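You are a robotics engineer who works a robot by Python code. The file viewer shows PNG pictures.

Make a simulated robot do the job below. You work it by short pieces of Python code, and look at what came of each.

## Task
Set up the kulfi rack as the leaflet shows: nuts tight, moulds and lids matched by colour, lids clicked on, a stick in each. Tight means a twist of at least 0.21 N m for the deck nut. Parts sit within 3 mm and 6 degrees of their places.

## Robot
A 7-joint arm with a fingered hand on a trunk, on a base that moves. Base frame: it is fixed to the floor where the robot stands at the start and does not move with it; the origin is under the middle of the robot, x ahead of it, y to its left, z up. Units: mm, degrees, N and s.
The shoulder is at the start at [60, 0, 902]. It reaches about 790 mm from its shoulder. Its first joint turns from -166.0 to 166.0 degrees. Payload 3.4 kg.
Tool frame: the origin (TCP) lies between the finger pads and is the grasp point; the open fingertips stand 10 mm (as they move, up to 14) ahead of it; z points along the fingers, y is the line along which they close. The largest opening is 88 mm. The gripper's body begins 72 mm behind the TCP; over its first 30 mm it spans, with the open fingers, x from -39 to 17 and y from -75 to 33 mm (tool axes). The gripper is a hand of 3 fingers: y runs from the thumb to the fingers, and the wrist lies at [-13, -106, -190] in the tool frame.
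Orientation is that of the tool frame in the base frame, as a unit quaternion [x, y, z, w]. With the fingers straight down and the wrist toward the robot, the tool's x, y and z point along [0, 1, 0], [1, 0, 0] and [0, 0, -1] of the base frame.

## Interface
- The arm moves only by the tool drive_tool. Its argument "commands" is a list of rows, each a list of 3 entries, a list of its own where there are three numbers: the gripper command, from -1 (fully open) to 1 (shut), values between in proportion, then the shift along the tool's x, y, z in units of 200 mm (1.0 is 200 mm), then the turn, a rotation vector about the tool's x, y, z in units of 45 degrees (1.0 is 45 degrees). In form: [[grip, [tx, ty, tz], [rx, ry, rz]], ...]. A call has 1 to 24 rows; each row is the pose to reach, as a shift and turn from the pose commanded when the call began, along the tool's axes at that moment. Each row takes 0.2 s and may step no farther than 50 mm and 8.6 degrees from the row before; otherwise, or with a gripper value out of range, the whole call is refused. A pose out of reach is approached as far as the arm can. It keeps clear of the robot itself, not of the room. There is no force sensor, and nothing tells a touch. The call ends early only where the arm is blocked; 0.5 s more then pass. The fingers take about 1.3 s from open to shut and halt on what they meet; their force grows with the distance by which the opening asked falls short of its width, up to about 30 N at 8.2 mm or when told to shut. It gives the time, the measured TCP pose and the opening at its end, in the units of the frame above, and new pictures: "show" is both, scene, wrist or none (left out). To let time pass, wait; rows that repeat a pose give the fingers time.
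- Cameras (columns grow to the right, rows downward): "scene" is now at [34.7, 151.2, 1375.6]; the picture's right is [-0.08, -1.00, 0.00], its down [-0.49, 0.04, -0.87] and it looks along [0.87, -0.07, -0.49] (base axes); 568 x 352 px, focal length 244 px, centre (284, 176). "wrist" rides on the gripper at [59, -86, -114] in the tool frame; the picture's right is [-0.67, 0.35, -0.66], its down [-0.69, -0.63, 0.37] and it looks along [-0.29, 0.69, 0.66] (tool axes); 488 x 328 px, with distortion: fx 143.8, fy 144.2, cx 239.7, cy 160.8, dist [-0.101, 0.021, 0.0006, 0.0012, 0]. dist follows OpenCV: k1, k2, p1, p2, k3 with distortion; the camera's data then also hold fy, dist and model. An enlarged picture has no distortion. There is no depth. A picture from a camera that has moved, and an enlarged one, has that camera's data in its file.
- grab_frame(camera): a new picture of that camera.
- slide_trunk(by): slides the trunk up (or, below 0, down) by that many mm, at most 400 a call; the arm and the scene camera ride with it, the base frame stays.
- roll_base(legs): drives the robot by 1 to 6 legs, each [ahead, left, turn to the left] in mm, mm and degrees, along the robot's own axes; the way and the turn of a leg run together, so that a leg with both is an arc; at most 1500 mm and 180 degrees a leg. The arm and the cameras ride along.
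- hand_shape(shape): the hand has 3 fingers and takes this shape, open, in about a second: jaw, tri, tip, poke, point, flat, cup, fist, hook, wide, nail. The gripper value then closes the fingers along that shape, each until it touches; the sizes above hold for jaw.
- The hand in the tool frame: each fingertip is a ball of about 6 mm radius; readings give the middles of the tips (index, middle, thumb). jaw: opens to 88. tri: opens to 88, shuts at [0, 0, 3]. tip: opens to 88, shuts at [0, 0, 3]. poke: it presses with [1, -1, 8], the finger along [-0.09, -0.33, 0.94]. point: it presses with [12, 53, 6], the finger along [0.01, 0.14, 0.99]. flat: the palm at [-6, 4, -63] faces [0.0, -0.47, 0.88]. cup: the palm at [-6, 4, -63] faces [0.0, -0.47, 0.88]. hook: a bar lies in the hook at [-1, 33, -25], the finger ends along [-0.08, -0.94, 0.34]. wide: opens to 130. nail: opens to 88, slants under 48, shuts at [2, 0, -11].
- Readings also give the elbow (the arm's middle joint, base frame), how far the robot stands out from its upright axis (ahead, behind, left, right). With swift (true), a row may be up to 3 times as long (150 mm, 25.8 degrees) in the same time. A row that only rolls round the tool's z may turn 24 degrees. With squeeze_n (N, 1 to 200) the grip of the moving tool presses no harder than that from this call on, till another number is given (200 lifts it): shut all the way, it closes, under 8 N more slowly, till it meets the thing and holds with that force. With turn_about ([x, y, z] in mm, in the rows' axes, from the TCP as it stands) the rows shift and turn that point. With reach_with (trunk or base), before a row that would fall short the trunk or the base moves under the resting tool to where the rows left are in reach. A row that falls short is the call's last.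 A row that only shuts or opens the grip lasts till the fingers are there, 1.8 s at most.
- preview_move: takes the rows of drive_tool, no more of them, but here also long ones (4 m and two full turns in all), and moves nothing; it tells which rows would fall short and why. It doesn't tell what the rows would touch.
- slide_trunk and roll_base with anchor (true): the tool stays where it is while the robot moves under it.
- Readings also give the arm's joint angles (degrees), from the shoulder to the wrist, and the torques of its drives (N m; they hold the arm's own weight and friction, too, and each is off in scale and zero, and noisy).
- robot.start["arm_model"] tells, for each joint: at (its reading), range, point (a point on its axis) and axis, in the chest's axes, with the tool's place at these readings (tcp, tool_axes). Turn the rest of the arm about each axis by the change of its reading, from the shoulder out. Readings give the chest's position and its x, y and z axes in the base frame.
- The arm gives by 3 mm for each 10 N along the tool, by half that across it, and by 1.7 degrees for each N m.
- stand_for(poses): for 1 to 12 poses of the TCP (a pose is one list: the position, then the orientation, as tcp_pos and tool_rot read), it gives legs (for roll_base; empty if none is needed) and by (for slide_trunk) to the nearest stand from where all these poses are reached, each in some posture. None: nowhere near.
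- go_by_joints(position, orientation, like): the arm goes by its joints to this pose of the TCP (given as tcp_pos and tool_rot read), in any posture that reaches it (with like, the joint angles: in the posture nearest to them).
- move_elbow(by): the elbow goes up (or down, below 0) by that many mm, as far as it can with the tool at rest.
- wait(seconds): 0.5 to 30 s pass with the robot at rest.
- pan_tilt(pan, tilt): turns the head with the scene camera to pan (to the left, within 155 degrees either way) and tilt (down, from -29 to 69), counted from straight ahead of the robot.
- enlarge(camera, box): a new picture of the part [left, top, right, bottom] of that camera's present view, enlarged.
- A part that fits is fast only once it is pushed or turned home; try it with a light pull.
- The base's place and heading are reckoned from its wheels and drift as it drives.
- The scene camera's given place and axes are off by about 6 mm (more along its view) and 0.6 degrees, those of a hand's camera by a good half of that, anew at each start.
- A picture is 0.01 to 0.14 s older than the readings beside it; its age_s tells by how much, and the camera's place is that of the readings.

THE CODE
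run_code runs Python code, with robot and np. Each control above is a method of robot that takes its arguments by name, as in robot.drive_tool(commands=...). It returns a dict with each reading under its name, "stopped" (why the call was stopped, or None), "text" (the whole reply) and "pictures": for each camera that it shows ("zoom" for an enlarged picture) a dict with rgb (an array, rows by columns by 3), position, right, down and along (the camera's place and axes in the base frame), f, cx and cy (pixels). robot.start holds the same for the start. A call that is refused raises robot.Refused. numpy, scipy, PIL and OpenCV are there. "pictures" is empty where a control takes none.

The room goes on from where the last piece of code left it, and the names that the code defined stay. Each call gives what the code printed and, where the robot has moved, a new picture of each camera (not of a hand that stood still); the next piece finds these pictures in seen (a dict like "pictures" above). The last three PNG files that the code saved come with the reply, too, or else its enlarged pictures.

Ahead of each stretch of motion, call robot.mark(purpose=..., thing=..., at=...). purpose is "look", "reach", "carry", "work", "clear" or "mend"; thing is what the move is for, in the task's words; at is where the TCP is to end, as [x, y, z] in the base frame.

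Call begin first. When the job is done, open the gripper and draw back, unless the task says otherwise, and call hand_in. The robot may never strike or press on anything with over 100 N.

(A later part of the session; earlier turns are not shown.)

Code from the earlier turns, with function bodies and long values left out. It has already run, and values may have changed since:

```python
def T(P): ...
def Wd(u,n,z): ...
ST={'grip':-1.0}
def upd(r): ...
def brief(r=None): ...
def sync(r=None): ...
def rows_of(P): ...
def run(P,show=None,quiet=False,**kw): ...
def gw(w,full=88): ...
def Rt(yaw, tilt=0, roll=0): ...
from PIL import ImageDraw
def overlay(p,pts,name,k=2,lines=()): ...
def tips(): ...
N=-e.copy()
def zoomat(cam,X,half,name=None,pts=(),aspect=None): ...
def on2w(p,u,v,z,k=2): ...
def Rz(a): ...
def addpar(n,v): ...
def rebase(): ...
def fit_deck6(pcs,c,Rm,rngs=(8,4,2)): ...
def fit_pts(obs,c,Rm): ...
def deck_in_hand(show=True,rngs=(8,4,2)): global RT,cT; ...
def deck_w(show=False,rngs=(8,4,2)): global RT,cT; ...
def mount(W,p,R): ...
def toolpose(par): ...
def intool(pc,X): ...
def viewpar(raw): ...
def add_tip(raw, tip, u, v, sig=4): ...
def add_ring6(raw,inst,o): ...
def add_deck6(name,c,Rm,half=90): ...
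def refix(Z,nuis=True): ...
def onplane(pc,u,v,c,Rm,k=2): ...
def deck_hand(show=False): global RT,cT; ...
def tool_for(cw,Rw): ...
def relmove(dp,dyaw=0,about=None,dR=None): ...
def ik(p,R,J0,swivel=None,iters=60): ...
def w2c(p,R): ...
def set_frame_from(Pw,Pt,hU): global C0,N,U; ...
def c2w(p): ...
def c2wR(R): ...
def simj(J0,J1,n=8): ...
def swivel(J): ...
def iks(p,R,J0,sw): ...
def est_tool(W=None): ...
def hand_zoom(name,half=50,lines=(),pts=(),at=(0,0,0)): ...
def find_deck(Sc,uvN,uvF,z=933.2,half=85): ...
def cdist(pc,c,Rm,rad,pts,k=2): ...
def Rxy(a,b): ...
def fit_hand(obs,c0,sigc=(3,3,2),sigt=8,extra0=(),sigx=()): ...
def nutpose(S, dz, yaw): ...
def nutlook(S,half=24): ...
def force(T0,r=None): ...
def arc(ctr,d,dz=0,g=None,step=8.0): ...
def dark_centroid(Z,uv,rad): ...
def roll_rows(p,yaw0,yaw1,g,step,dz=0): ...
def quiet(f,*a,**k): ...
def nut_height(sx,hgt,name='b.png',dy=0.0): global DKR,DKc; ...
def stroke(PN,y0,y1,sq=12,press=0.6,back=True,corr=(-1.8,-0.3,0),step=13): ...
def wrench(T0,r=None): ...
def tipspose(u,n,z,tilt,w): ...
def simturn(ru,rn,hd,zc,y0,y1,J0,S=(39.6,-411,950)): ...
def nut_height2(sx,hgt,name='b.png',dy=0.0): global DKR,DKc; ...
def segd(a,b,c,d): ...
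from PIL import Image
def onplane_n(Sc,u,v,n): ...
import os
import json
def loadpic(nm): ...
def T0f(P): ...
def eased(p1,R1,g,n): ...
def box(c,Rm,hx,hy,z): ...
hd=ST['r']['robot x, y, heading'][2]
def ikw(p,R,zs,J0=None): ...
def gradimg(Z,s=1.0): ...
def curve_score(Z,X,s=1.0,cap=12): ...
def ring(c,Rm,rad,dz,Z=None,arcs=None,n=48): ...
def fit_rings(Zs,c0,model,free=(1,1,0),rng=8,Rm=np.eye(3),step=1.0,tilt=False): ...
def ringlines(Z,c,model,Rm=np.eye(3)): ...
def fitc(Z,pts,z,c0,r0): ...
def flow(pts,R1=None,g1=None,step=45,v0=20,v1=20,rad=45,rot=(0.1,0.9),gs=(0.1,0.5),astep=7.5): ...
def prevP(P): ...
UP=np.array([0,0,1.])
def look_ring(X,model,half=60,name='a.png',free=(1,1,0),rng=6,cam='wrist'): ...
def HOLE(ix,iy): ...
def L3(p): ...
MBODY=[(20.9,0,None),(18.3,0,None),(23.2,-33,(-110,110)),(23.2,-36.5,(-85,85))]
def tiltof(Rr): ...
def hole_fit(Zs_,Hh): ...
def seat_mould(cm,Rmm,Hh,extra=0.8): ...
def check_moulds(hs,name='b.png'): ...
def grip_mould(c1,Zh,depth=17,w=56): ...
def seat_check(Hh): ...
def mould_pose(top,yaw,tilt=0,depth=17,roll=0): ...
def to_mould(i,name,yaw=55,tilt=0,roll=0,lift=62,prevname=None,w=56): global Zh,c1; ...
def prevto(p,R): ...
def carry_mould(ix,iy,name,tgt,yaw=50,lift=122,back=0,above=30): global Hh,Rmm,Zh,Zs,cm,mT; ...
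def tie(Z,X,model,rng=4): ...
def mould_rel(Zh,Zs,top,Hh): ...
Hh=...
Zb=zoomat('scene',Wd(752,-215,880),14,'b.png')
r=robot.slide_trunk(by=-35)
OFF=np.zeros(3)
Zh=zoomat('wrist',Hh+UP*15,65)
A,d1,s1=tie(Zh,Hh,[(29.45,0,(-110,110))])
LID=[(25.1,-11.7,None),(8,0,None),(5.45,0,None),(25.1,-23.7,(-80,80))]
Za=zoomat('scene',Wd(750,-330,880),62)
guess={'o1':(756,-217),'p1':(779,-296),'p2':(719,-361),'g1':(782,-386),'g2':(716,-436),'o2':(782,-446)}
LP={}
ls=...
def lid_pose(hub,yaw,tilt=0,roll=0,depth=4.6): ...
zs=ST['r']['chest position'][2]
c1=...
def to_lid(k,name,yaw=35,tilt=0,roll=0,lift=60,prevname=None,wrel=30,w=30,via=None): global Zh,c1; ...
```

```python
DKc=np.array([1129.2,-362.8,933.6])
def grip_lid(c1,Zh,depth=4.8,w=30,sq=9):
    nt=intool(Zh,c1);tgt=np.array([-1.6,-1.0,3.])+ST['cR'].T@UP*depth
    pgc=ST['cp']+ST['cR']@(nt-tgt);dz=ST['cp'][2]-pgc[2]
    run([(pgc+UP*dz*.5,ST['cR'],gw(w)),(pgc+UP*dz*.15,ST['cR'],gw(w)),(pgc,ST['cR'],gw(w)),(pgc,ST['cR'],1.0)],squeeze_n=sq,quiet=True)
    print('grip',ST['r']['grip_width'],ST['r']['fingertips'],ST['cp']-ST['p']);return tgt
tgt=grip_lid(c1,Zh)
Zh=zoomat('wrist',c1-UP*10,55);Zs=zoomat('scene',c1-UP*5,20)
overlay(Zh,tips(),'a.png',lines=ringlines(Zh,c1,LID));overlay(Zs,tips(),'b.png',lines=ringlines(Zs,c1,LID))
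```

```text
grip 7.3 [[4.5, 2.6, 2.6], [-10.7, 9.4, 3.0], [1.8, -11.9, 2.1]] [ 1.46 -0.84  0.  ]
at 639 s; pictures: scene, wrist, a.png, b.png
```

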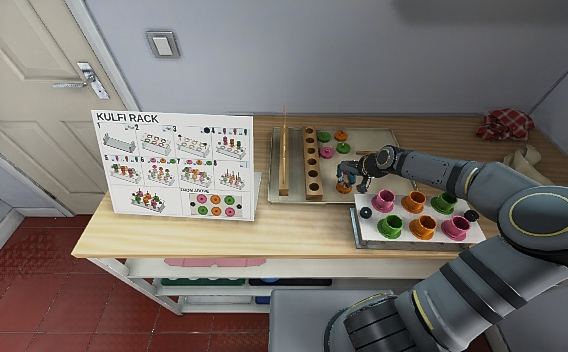

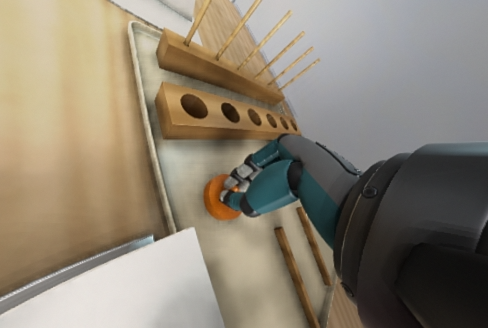

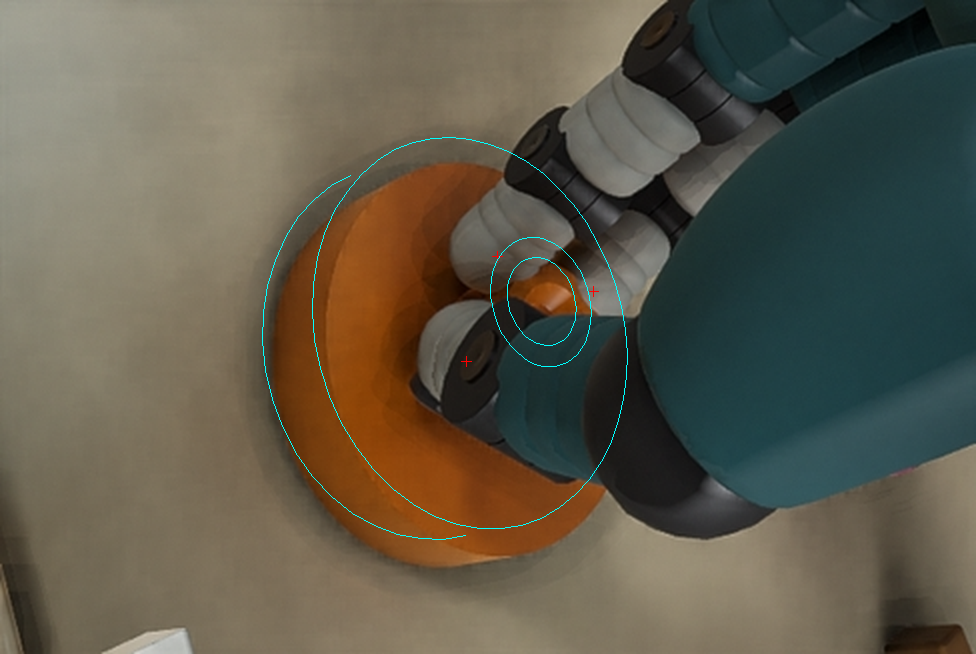

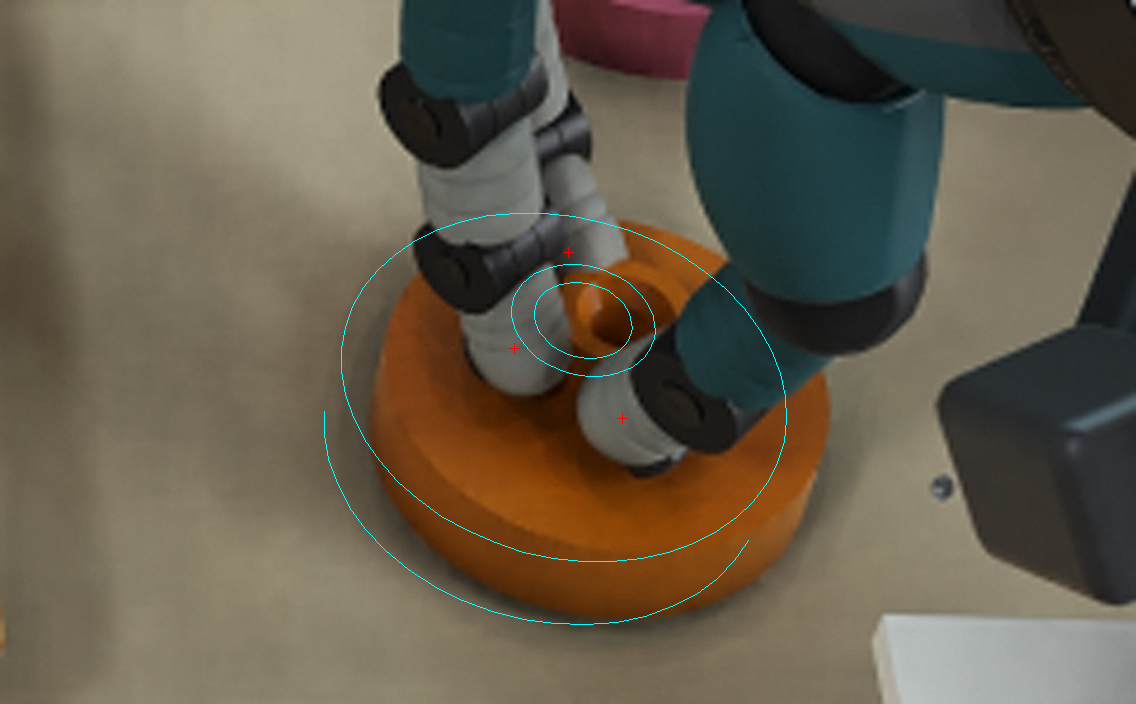

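```python
robot.mark(purpose='mend',thing='orange lid',at=L3(ST['p']))
r=upd(robot.hand_shape(shape='tip'));ST['grip']=-1.0;print(r['fingertips'],r['grip_width'],r['tcp_pos'])
c0=c1+ST['cR']@np.array([-5,-1.5,0])
Zh=zoomat('wrist',c0-UP*10,70);Zs=zoomat('scene',c0+UP*15,32)
c1,_,s=fit_rings([Zh],c0,LID,rng=4);c1s,_,s2=fit_rings([Zs],c0,LID,rng=4);print(intool(Zh,c1),s,c1s-c1,s2)
overlay(Zh,tips(),'a.png',lines=ringlines(Zh,c1,LID));overlay(Zs,tips(),'b.png',lines=ringlines(Zs,c1s,LID))
```

```text
[[1.0, 46.6, 3.0], [-8.2, -4.0, -36.0], [-0.6, -47.6, 1.5]] 75.8 [996.5, -188.6, 888.0]
[-9.43 -2.45 -1.31] 0.28054464927772477 [-4.09  2.35  0.  ] 0.2832196384559964
at 642 s; pictures: scene, wrist, a.png, b.png
```

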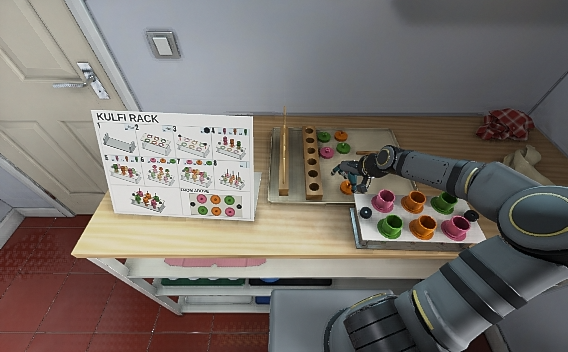

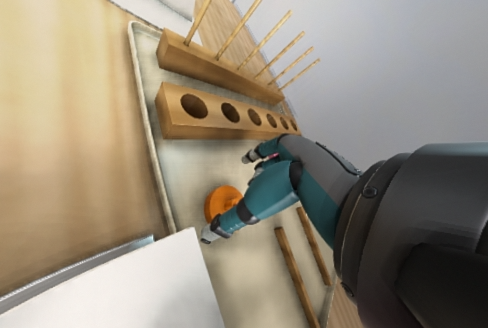

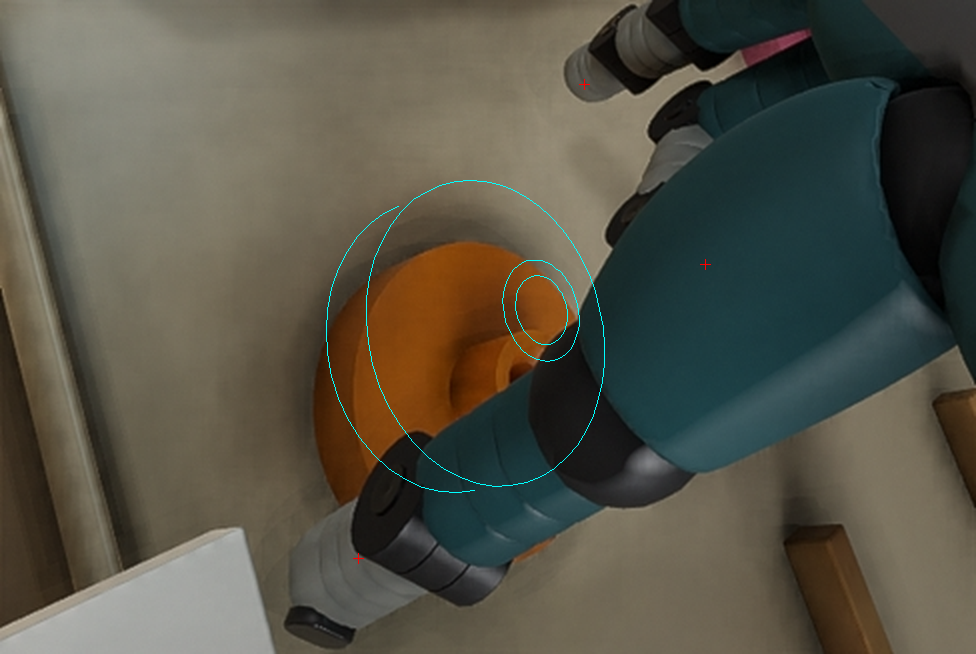

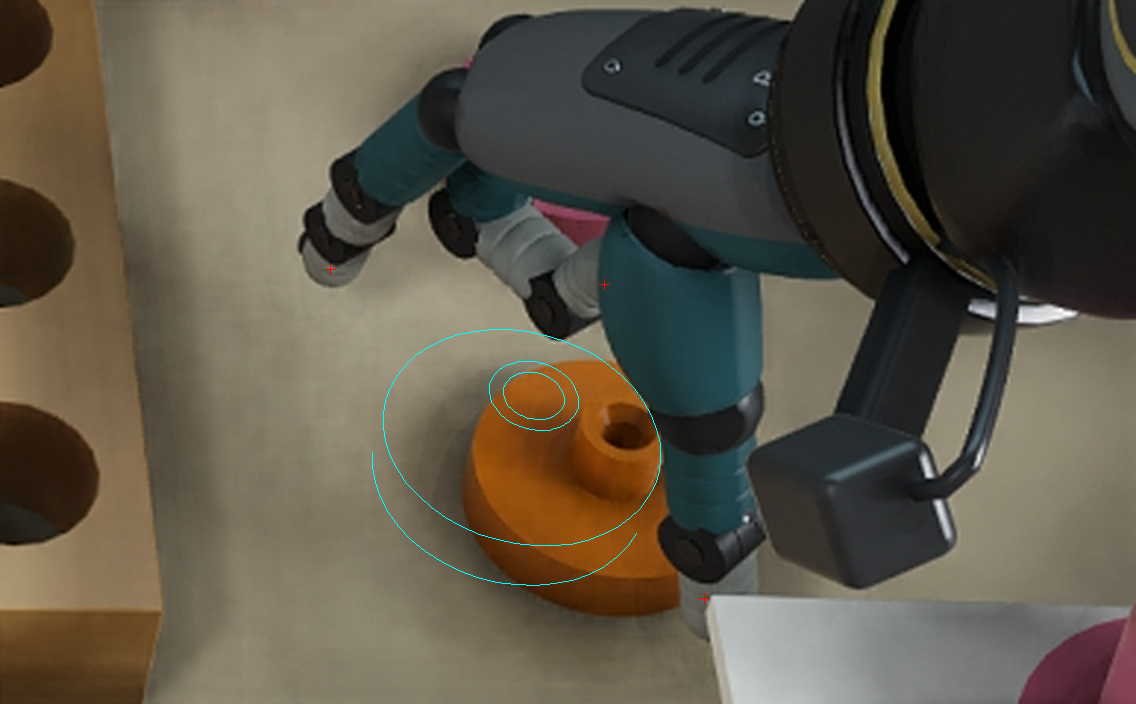

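```python
c0=on2w(Zs,621,426,889.7)
c1s,_,s2=fit_rings([Zs],c0,LID,rng=2);c1,_,s=fit_rings([Zh],c1s,LID,rng=2);print(intool(Zh,c1),s,c1s-c1,s2)
nt=intool(Zh,c1);tgt=np.array([0.0,-0.5,-1.8])
pgc=ST['cp']+ST['cR']@(nt-tgt);print(pgc-ST['cp'])
robot.mark(purpose='mend',thing='orange lid',at=L3(pgc))
mid=(ST['cp']+pgc)/2+UP*.5
run([(mid,ST['cR'],gw(50)),(pgc,ST['cR'],gw(32)),(pgc,ST['cR'],gw(32))]);print(ST['r']['fingertips'])
Zh=zoomat('wrist',c1-UP*10,55);Zs=zoomat('scene',c1-UP*5,20)
c2,_,s=fit_rings([Zh],c1,LID,rng=3);print(intool(Zh,c2),s)
overlay(Zh,tips(),'a.png',lines=ringlines(Zh,c2,LID));overlay(Zs,tips(),'b.png',lines=ringlines(Zs,c1s,LID))
```

```text
[-13.84 -13.    -1.35] 0.4392336506789262 [1.34 0.38 0.  ] 0.7030965345872098
[17.74 -5.76 -0.45]
t 644.0 tcp [1015.0, -194.2, 888.3] tab [ 772.65 -214.7   888.3 ] w 38.7 stop None J [-104.7, -44.1, -113.2, 114.0, -21.1, 24.3, -41.1]
["joints allow a turn about the tool's z of: [30.0, -160.0]"]
[[0.1, 22.0, 3.4], [-8.3, -2.7, -40.7], [0.0, -28.0, 2.7]]
[-0.28 -0.75 -0.93] 0.6309847025870374
at 644 s; pictures: scene, wrist, a.png, b.png
```

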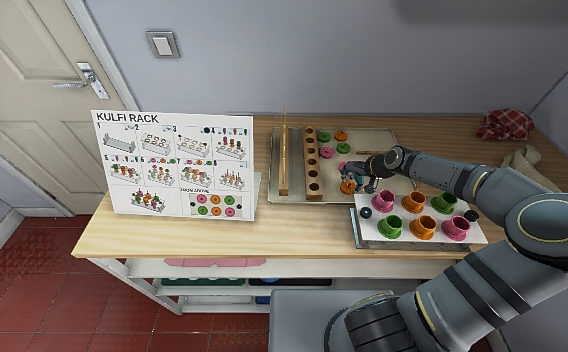

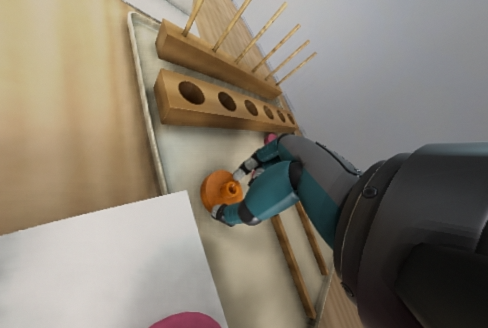

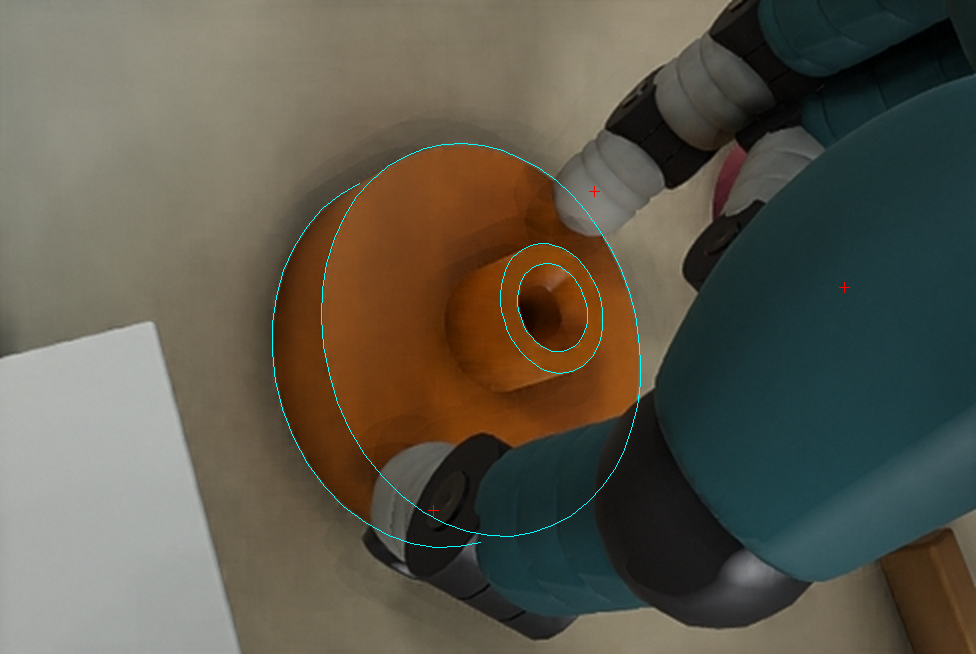

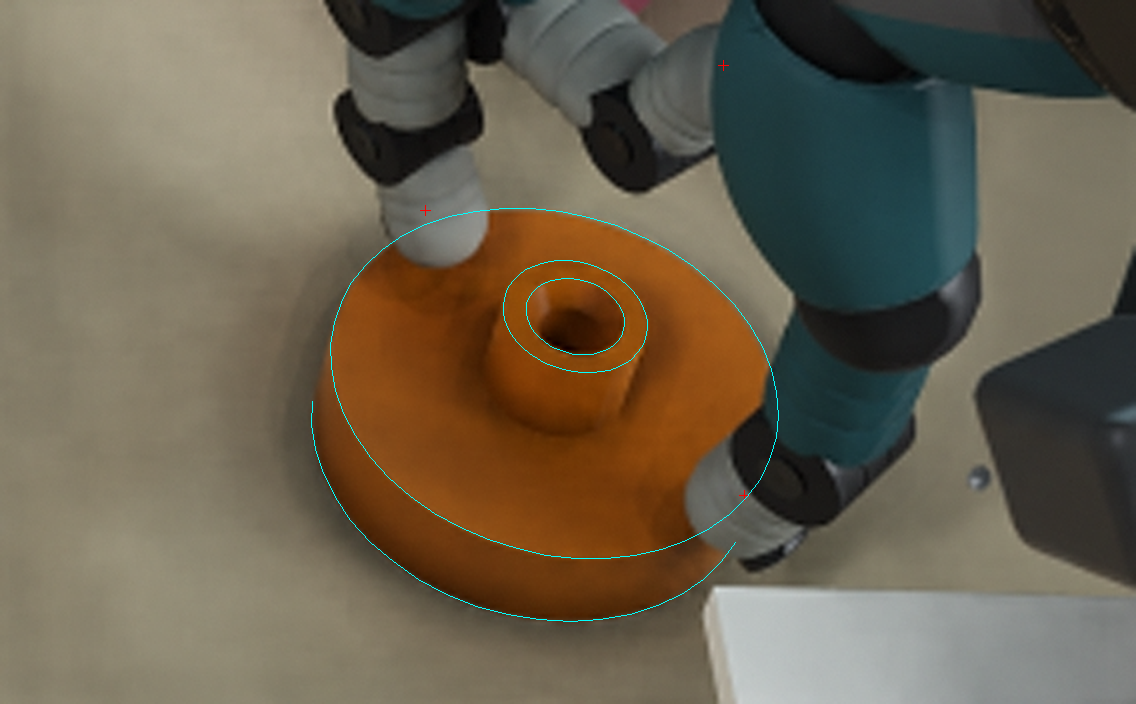

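```python
pgc=ST['cp']-UP*0.8
run([(pgc,ST['cR'],gw(30)),(pgc,ST['cR'],1.0)],squeeze_n=10,quiet=True);print(ST['r']['grip_width'],ST['r']['fingertips'])
Zh=zoomat('wrist',c1-UP*10,55);c2,_,s=fit_rings([Zh],c1,LID,rng=3);lT=intool(Zh,c2);print(lT,s)
MTOP=[(20.9,0,(-100,100)),(23.2,-33,(-100,100)),(23.2,-36.5,(-85,85))]
def carry_lid(ix,iy,name,lT,yaw=40,lift=130,gap=12,above=16,back=0):
    global Zh,Zs,Mt
    y0=np.degrees(np.arctan2(ST['cR'][1,1],ST['cR'][0,1]));Rp=Rz(hd+yaw-y0)@ST['cR']
    Mt=HOLE(ix,iy)+UP*36.4;ph=Mt+UP*(gap+23.7)-Rp@lT+OFF
    p0=ST['cp'].copy();pts=[p0+UP*lift+N*back,ph+UP*above,ph]
    P=flow(pts,Rp,None,v0=12,v1=12,rad=[min(80,lift-35),min(above,15)],rot=(.3,.88))
    t=robot.preview_move(commands=rows_of(P[:23]+[(ph-UP*(gap+15),Rp,1.0)]))['text']
    if 'every row' not in t: print(t);return False
    robot.mark(purpose='carry',thing=name,at=L3(ph-UP*(gap+9)))
    r=run(P);print(ST['r']['fingertips'],ST['cp']-ST['p'],T(ST['r']['elbow']))
    pe,Re=est_tool();hub=pe+Re@lT
    Zh=zoomat('wrist',hub-UP*35,65);Zs=zoomat('scene',hub-UP*30,30)
    for Z_,nm in((Zh,'a.png'),(Zs,'b.png')): overlay(Z_,[],nm,lines=ringlines(Z_,hub,LID)+ringlines(Z_,Mt,MTOP))
    return True
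if 5<ST['r']['grip_width']<18 and np.hypot(*lT[:2])<3.5: carry_lid(0,1,'orange lid',lT)
```

```text
11.3 [[0.5, 10.5, 3.0], [-6.2, -3.6, -44.2], [-0.5, -12.0, 1.3]]
[ 0.19 -1.41 -2.81] 0.5664596217574278
t 648.3 tcp [1137.9, -324.3, 1003.2] tab [ 918.38 -110.81 1003.2 ] w 11.2 stop None J [-65.4, -48.7, -88.4, 106.7, -16.5, 59.3, -62.5]
["joints allow a turn about the tool's z of: [260.0, -120.0]"]
[[0.5, 10.5, 3.0], [-7.1, -2.5, -49.0], [-0.5, -12.0, 1.3]] [-0.84 -0.42 -0.31] [ 915.8   260.08 1221.4 ]
at 648 s; pictures: scene, wrist, a.png, b.png
```

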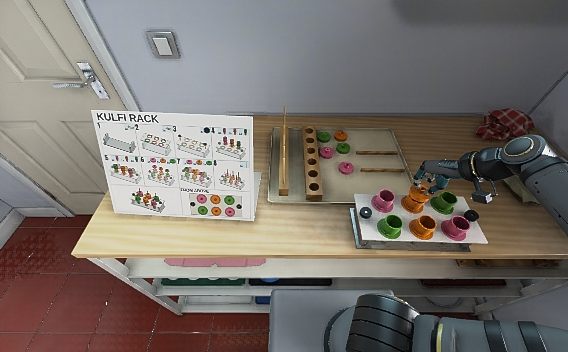

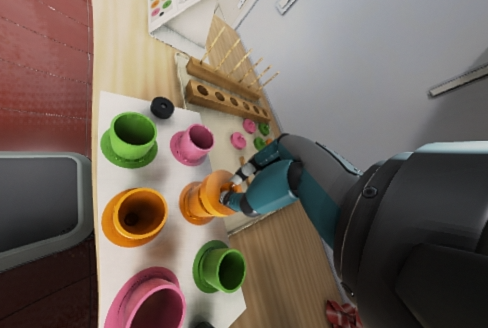

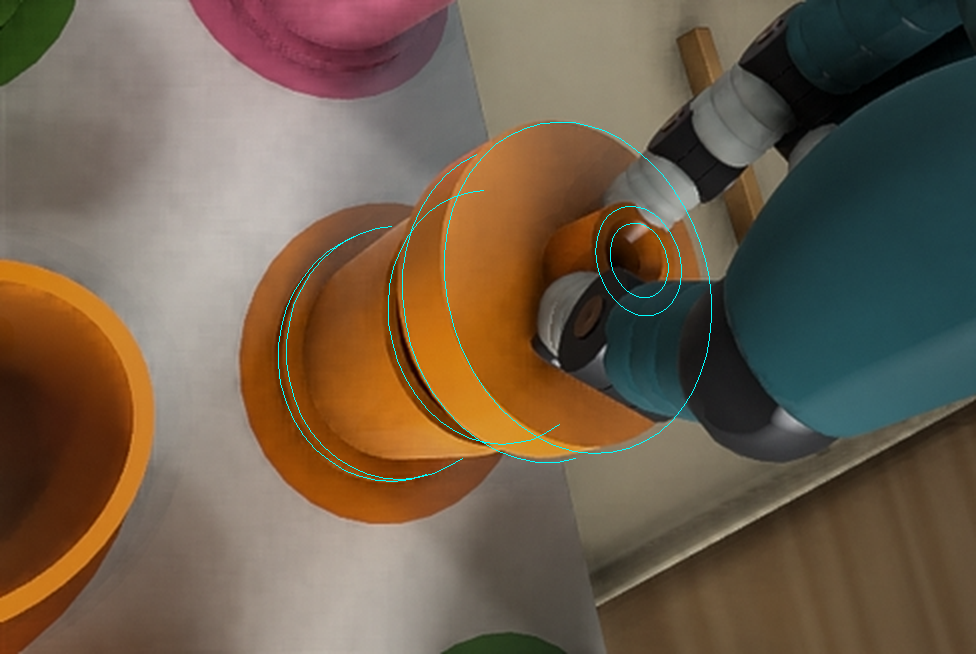

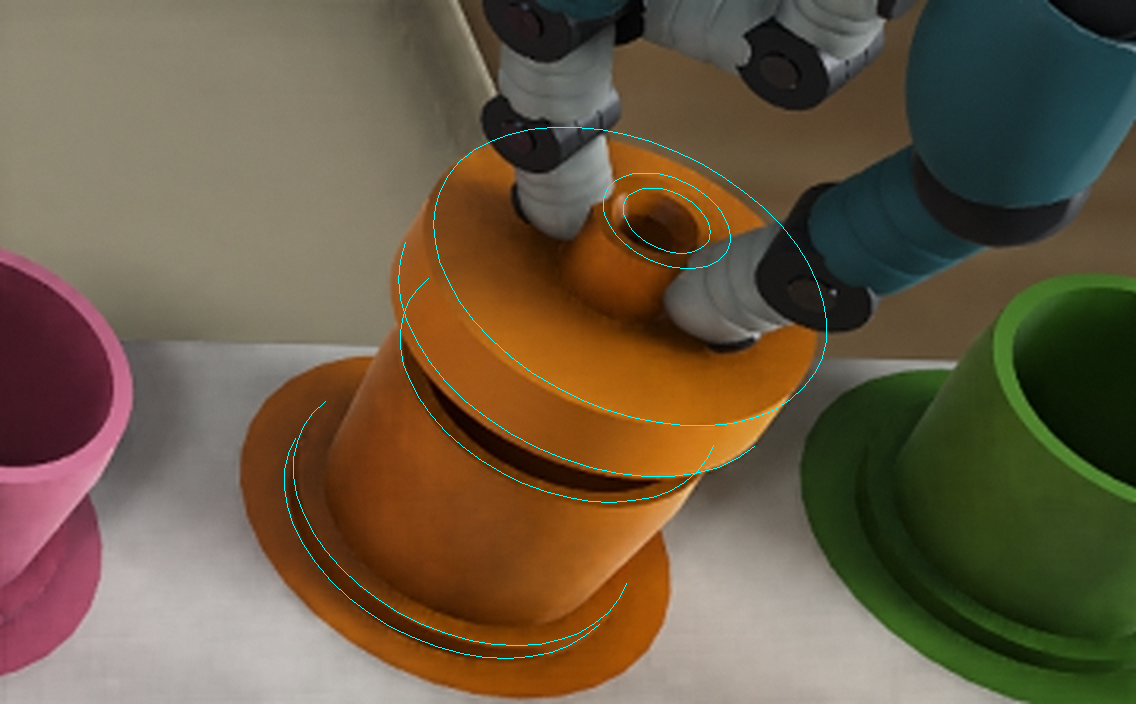

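```python
MTIE=[(20.9,0,(-55,55)),(23.2,-33,(-80,80)),(23.2,-36.5,(-75,75))]
def lid_rel(Zh,Zs,hub,Mt,mod=MTIE):
    A,d1,s1=tie(Zh,Mt,mod,3);B,d2,s2=tie(Zs,Mt,mod,3)
    hub=hub-d1
    cl,Rl,s=fit_rings([A,B],hub,LID,free=(1,1,1),rng=3,tilt=True);print('tie',d1,d2,round(s1,2),round(s2,2),'lid',cl-hub,'tilt',tiltof(Rl),round(s,2))
    for Z_,nm in((A,'a.png'),(B,'b.png')): overlay(Z_,[],nm,lines=ringlines(Z_,cl,LID,Rl)+ringlines(Z_,Mt,MTOP))
    bot=cl+Rl@[0,0,-23.7];print('mould top - lid bottom',Mt-bot);return cl,Rl,Mt-bot
pe,Re=est_tool()
cl,Rl,d=lid_rel(Zh,Zs,pe+Re@lT,Mt)
```

```text
tie [-0.37 -0.82  0.  ] [ 0.1  -0.63  0.  ] 0.69 0.78 lid [-1.01  0.66 -1.38] tilt [-0.28  1.69] 0.67
mould top - lid bottom [  0.61  -1.36 -10.27]
at 648 s; pictures: a.png, b.png
```

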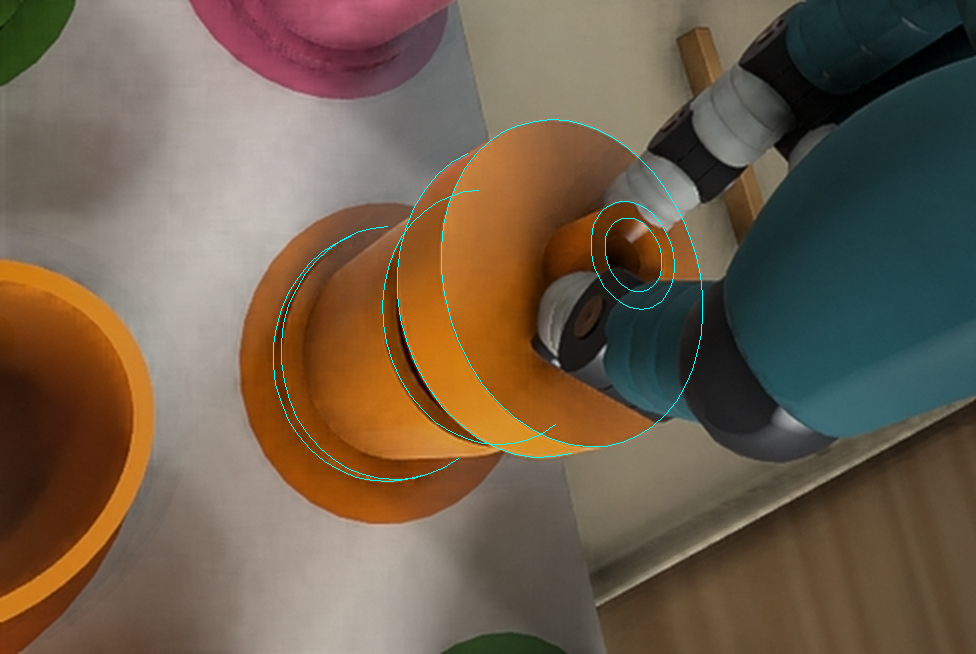

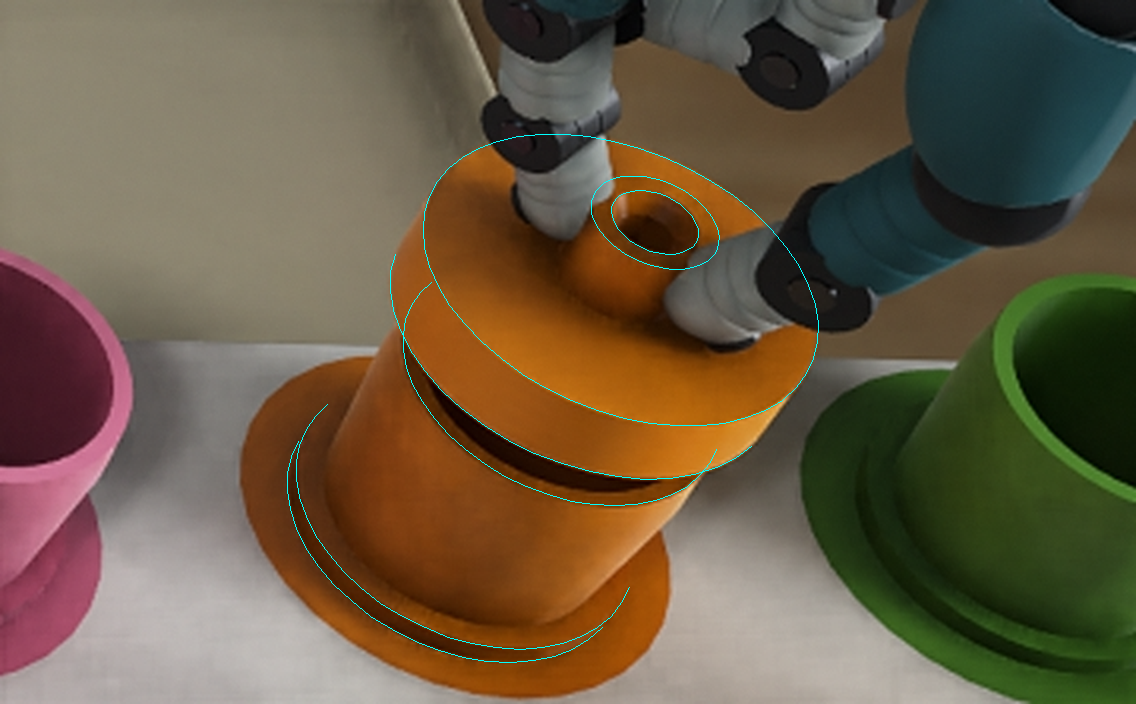

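```python
def lid_height(Mt,name=None,cam='scene',Ztie=None):
    Z=zoomat(cam,Mt,30 if cam=='scene' else 65);B,d2,s2=tie(Z,Mt,[(23.2,-33,(-70,70)),(23.2,-36.5,(-70,70)),(29.45,-36.5,(-85,85))],2)
    zs=np.arange(10,32,.2);sc=[sum(curve_score(B,ring(Mt+UP*z,np.eye(3),r_,dz,B,ar),1.3) for r_,dz,ar in LID) for z in zs];z=zs[int(np.argmax(sc))]
    if name: overlay(B,[],name,lines=ringlines(B,Mt+UP*z,LID)+ringlines(B,Mt,MTOP[1:]))
    return round(float(z),1),round(max(sc)/165,2)
robot.mark(purpose='work',thing='orange lid',at=L3(ST['cp']+d-UP*9))
p1=ST['cp']+d;Rp=ST['cR'].copy()
run([(p1+UP*3,Rp,1.0),(p1-UP*1.0,Rp,1.0)],quiet=True);T1=np.array(ST['r']['joint torques']);print(lid_height(Mt),ST['r']['fingertips'])
for dz in (4,7,10,13):
    r=run([(p1-UP*dz,Rp,1.0)],quiet=True);F=force(T1);print(dz,F,r['tcp_pos'],r['fingertips'],lid_height(Mt,'b.png'))
    if F[2]<-9: break
print(lid_height(Mt,'a.png','wrist'))
```

```text
(23.2, np.float64(0.68)) [[0.5, 10.5, 3.0], [-7.1, -2.5, -49.0], [-0.5, -12.0, 1.3]]
4 [-0.82 -0.27  1.12] [1138.4, -326.9, 988.1] [[0.5, 10.5, 3.0], [-7.1, -2.5, -49.0], [-0.5, -12.0, 1.3]] (20.0, np.float64(0.64))
7 [-0.22 -0.07  0.44] [1138.2, -327.6, 987.2] [[0.5, 10.5, 3.0], [-7.1, -2.5, -49.0], [-0.5, -12.0, 1.3]] (17.4, np.float64(0.64))
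10 [-0.11  0.35 -0.79] [1138.8, -325.7, 983.1] [[0.5, 10.5, 3.0], [-7.1, -2.5, -49.0], [0.5, -12.3, 2.0]] (15.2, np.float64(0.67))
13 [-1.14 -0.04 -4.24] [1137.6, -326.6, 981.5] [[0.0, 9.4, 3.4], [-7.1, -2.5, -49.0], [-0.1, -12.0, 1.6]] (14.4, np.float64(0.72))
(13.6, np.float64(0.65))
at 651 s; pictures: scene, wrist, b.png, a.png
```

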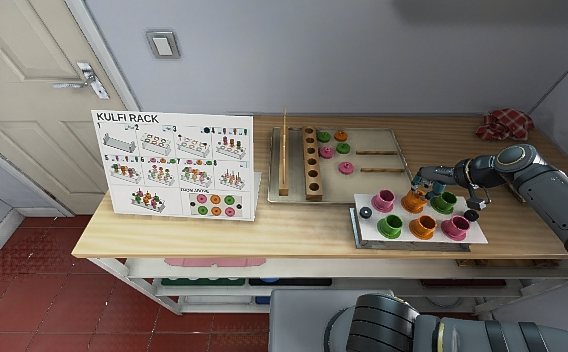

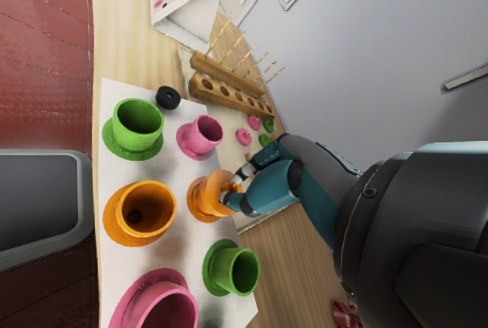

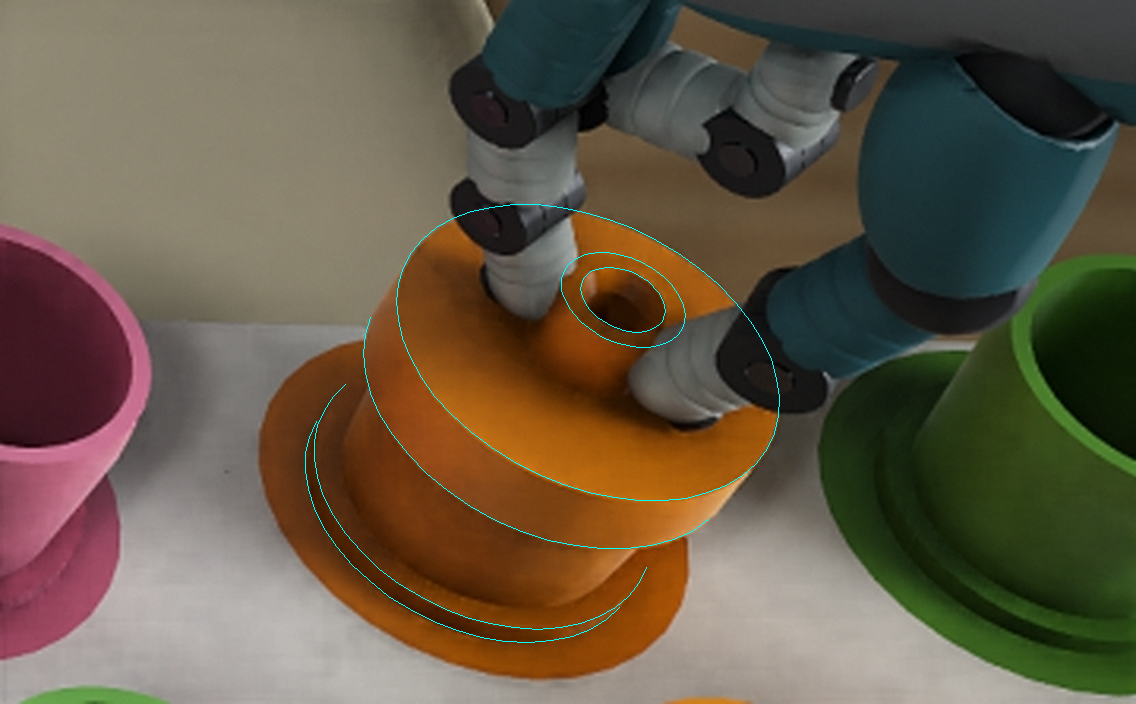

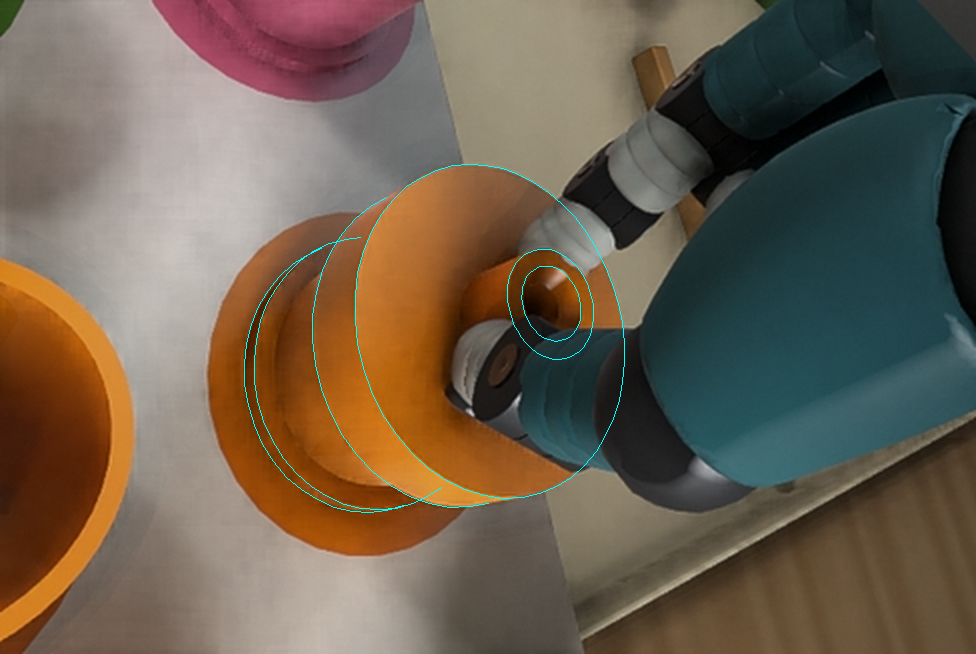

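```python
for dz in (16.5,19.5,22):
    r=run([(p1-UP*dz,Rp,1.0)],quiet=True);F=force(T1);print(dz,F,r['tcp_pos'],r['fingertips'],lid_height(Mt,'c.png'))
    if F[2]<-17: break
r=run([(p1-UP*12,Rp,1.0),(p1-UP*5.5,Rp,1.0)],quiet=True);print(force(T1),r['tcp_pos'],r['fingertips'])
Zs=zoomat('scene',Mt,30);Zh=zoomat('wrist',Mt,65)
overlay(Zs,[],'a.png',lines=ringlines(Zs,Mt,MTOP[1:]));overlay(Zh,[],'b.png',lines=ringlines(Zh,Mt,MTOP[1:]))
```

```text
16.5 [ -0.09   0.33 -12.51] [1137.6, -326.6, 981.4] [[0.0, 9.4, 3.4], [-7.1, -2.5, -49.0], [0.5, -13.1, 2.0]] (14.4, np.float64(0.72))
19.5 [ -0.18   0.56 -19.32] [1137.6, -326.6, 981.3] [[0.0, 9.4, 3.4], [-7.1, -2.5, -49.0], [0.5, -13.1, 2.0]] (14.4, np.float64(0.72))
[-1.24  0.09  2.46] [1139.6, -327.1, 988.2] [[0.0, 9.4, 3.4], [-7.1, -2.5, -49.0], [0.9, -13.3, 2.6]]
at 653 s; pictures: scene, wrist, c.png, a.png, b.png
```

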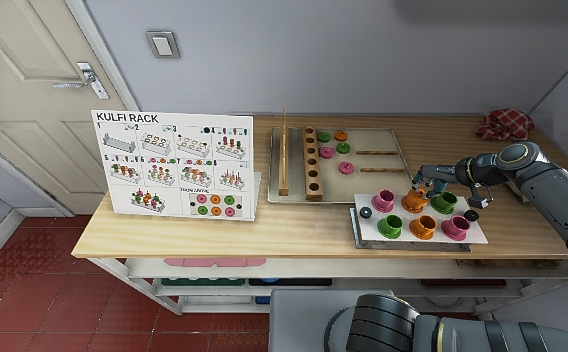

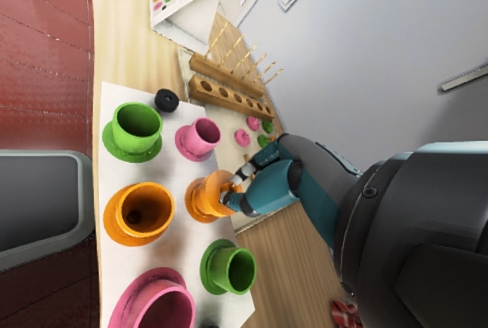

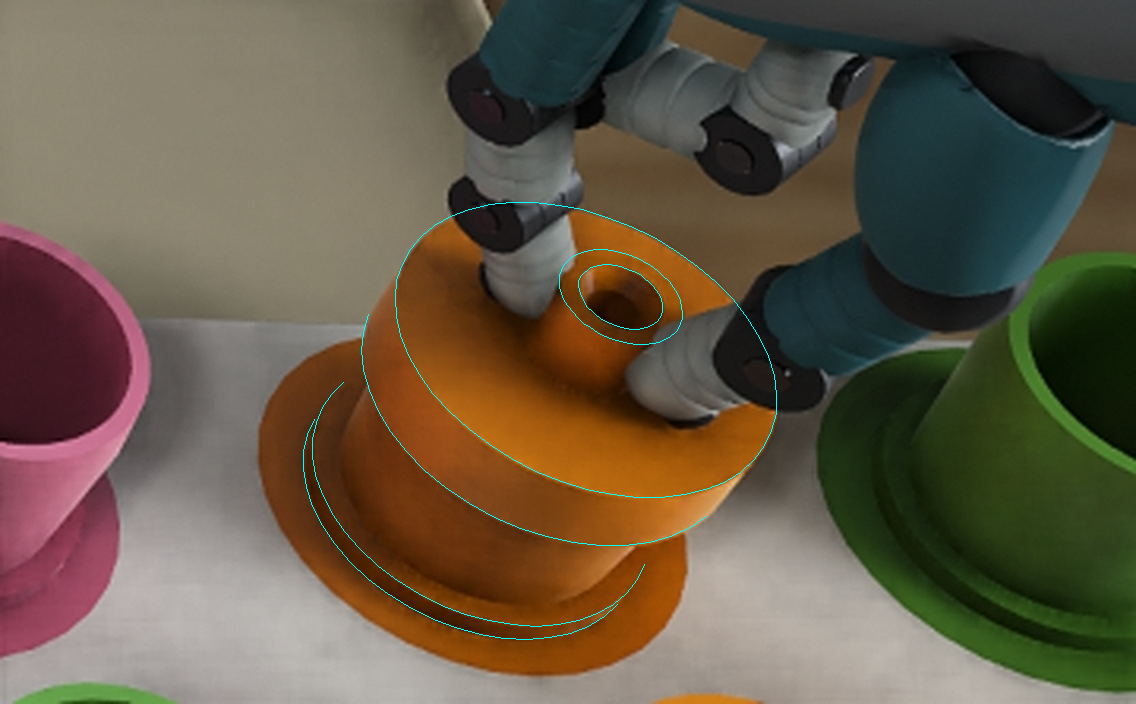

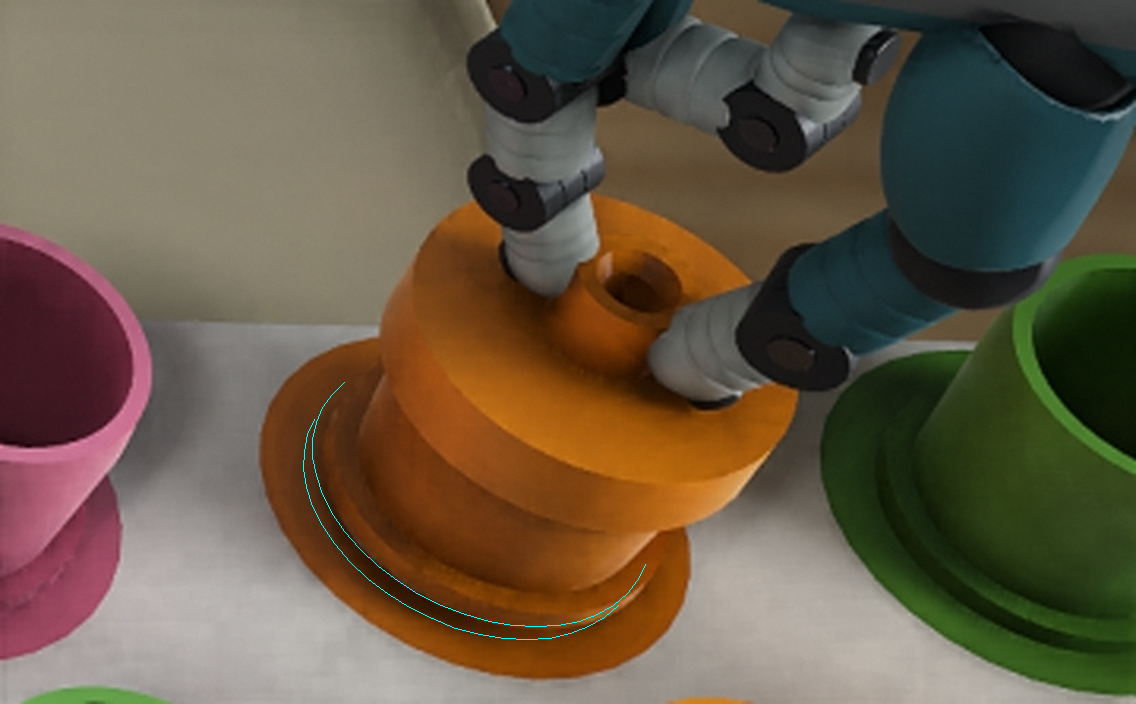

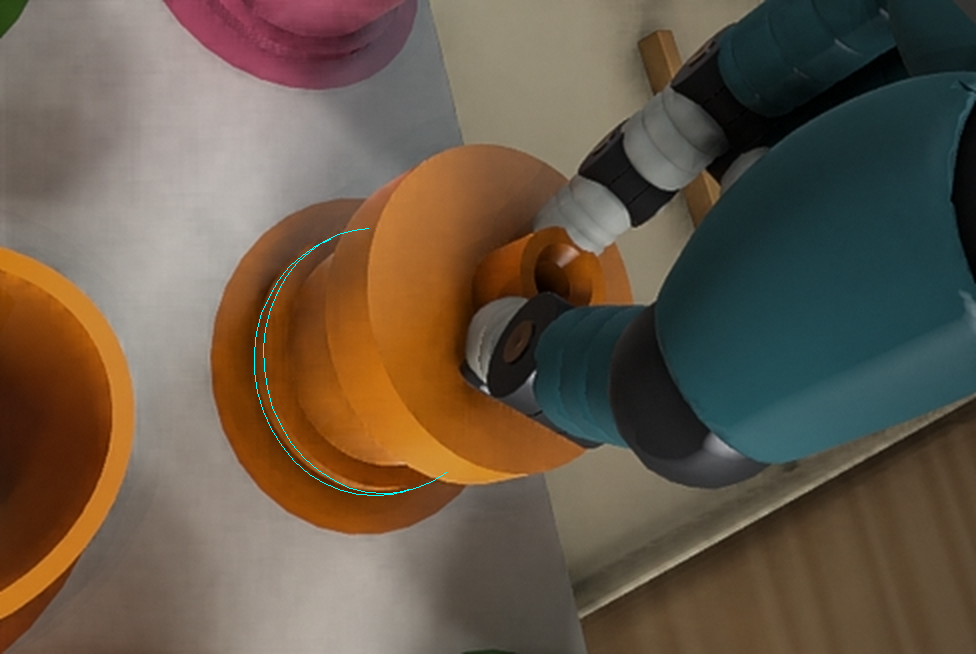

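```python
def pull_check(Mt,name=None):
    Z=zoomat('scene',Mt,30);B,d2,s2=tie(Z,Mt,[(29.45,-36.4,(-85,85))],2)
    zs=np.arange(-2,12,.2)
    f=lambda mod,z:sum(curve_score(B,ring(Mt+UP*z,np.eye(3),r_,dz,B,ar),1.3) for r_,dz,ar in mod)
    CM=[(23.2,-33,(-80,80)),(23.2,-36.5,(-70,70)),(19.7,-33,(-80,80))]
    zl=zs[int(np.argmax([f(LID,z+14.4) for z in zs]))];zm=zs[int(np.argmax([f(CM,z) for z in zs]))]
    if name: overlay(B,[],name,lines=ringlines(B,Mt+UP*(zl+14.4),LID)+ringlines(B,Mt+UP*zm,CM))
    print('lid up %.1f mould up %.1f'%(zl,zm));return zl,zm
zl,zm=pull_check(Mt,'c.png')
def lid_pose(hub,yaw,tilt=0,roll=0,depth=4.8):
    R=Rt(hd+yaw,tilt,roll);return np.array(hub)-UP*depth-R@np.array([0,-0.8,3.]),R
if zm>3:
    run([(p1-UP*11.5,Rp,1.0)],quiet=True)
    to_lid('p1','pink lid',prevname='orange lid',wrel=30,lift=36,via=Wd(830,-215,1015))
    pull_check(Mt,'b.png')
```

```text
lid up 4.4 mould up 0.2
at 653 s; pictures: c.png
```

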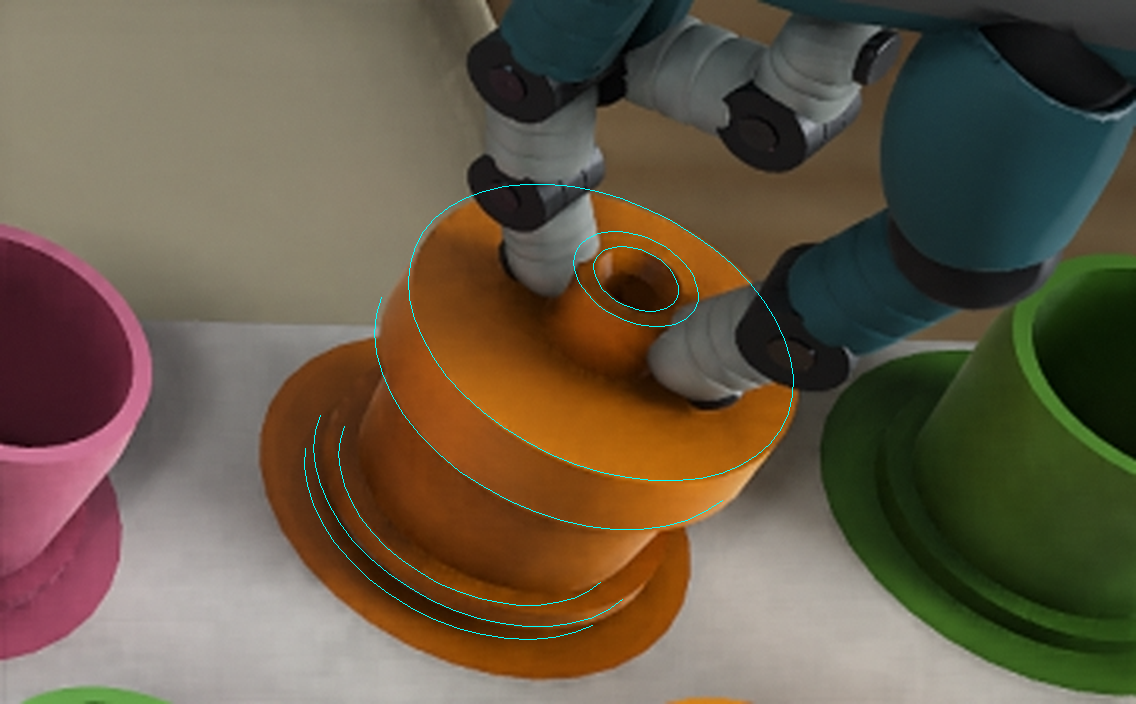

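```python
fs=sorted([f for f in os.listdir('pics') if f.endswith('zoom.png')],key=lambda s:int(s.split('_')[0]))[-8:];print(fs)
for f in fs:
    j=json.load(open('pics/'+f[:-3]+'json'));print(f,j['position'],j['f'])
def pair(A,B,name,box=(110,120,390,345),k=3):
    ims=[]
    for a in (A,B):
        a=np.asarray(a,float)[box[1]:box[3],box[0]:box[2]];a=(np.clip(a/np.percentile(a,85,axis=(0,1)).max(),0,1)**.7*255).astype(np.uint8)
        im=Image.fromarray(a).resize((a.shape[1]*k,a.shape[0]*k),Image.LANCZOS);d_=ImageDraw.Draw(im)
        for y in range(0,im.height,75): d_.line([0,y,im.width,y],fill=(0,255,255))
        ims.append(im)
    o=Image.new('RGB',(ims[0].width*2,ims[0].height));o.paste(ims[0],(0,0));o.paste(ims[1],(ims[0].width,0));o.save(name)
pair(np.array(Image.open('pics/'+fs[-4]).convert('RGB')),np.array(Image.open('pics/'+fs[-1]).convert('RGB')),'a.png')
```

```text
['964_zoom.png', '967_zoom.png', '969_zoom.png', '973_zoom.png', '976_zoom.png', '979_zoom.png', '981_zoom.png', '984_zoom.png']
964_zoom.png [720.4, -612.9, 1492.2] 2307.8
967_zoom.png [720.1, -613.1, 1492.3] 2307.8
969_zoom.png [1128.9, -429.2, 1093.8] 513.7
973_zoom.png [719.7, -613.8, 1492.4] 2307.8
976_zoom.png [719.3, -614.4, 1492.5] 2307.8
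979_zoom.png [720.4, -612.7, 1492.1] 2307.8
981_zoom.png [1127.0, -430.0, 1099.8] 512.0
984_zoom.png [720.4, -612.7, 1492.1] 2307.8
at 653 s; pictures: a.png
```

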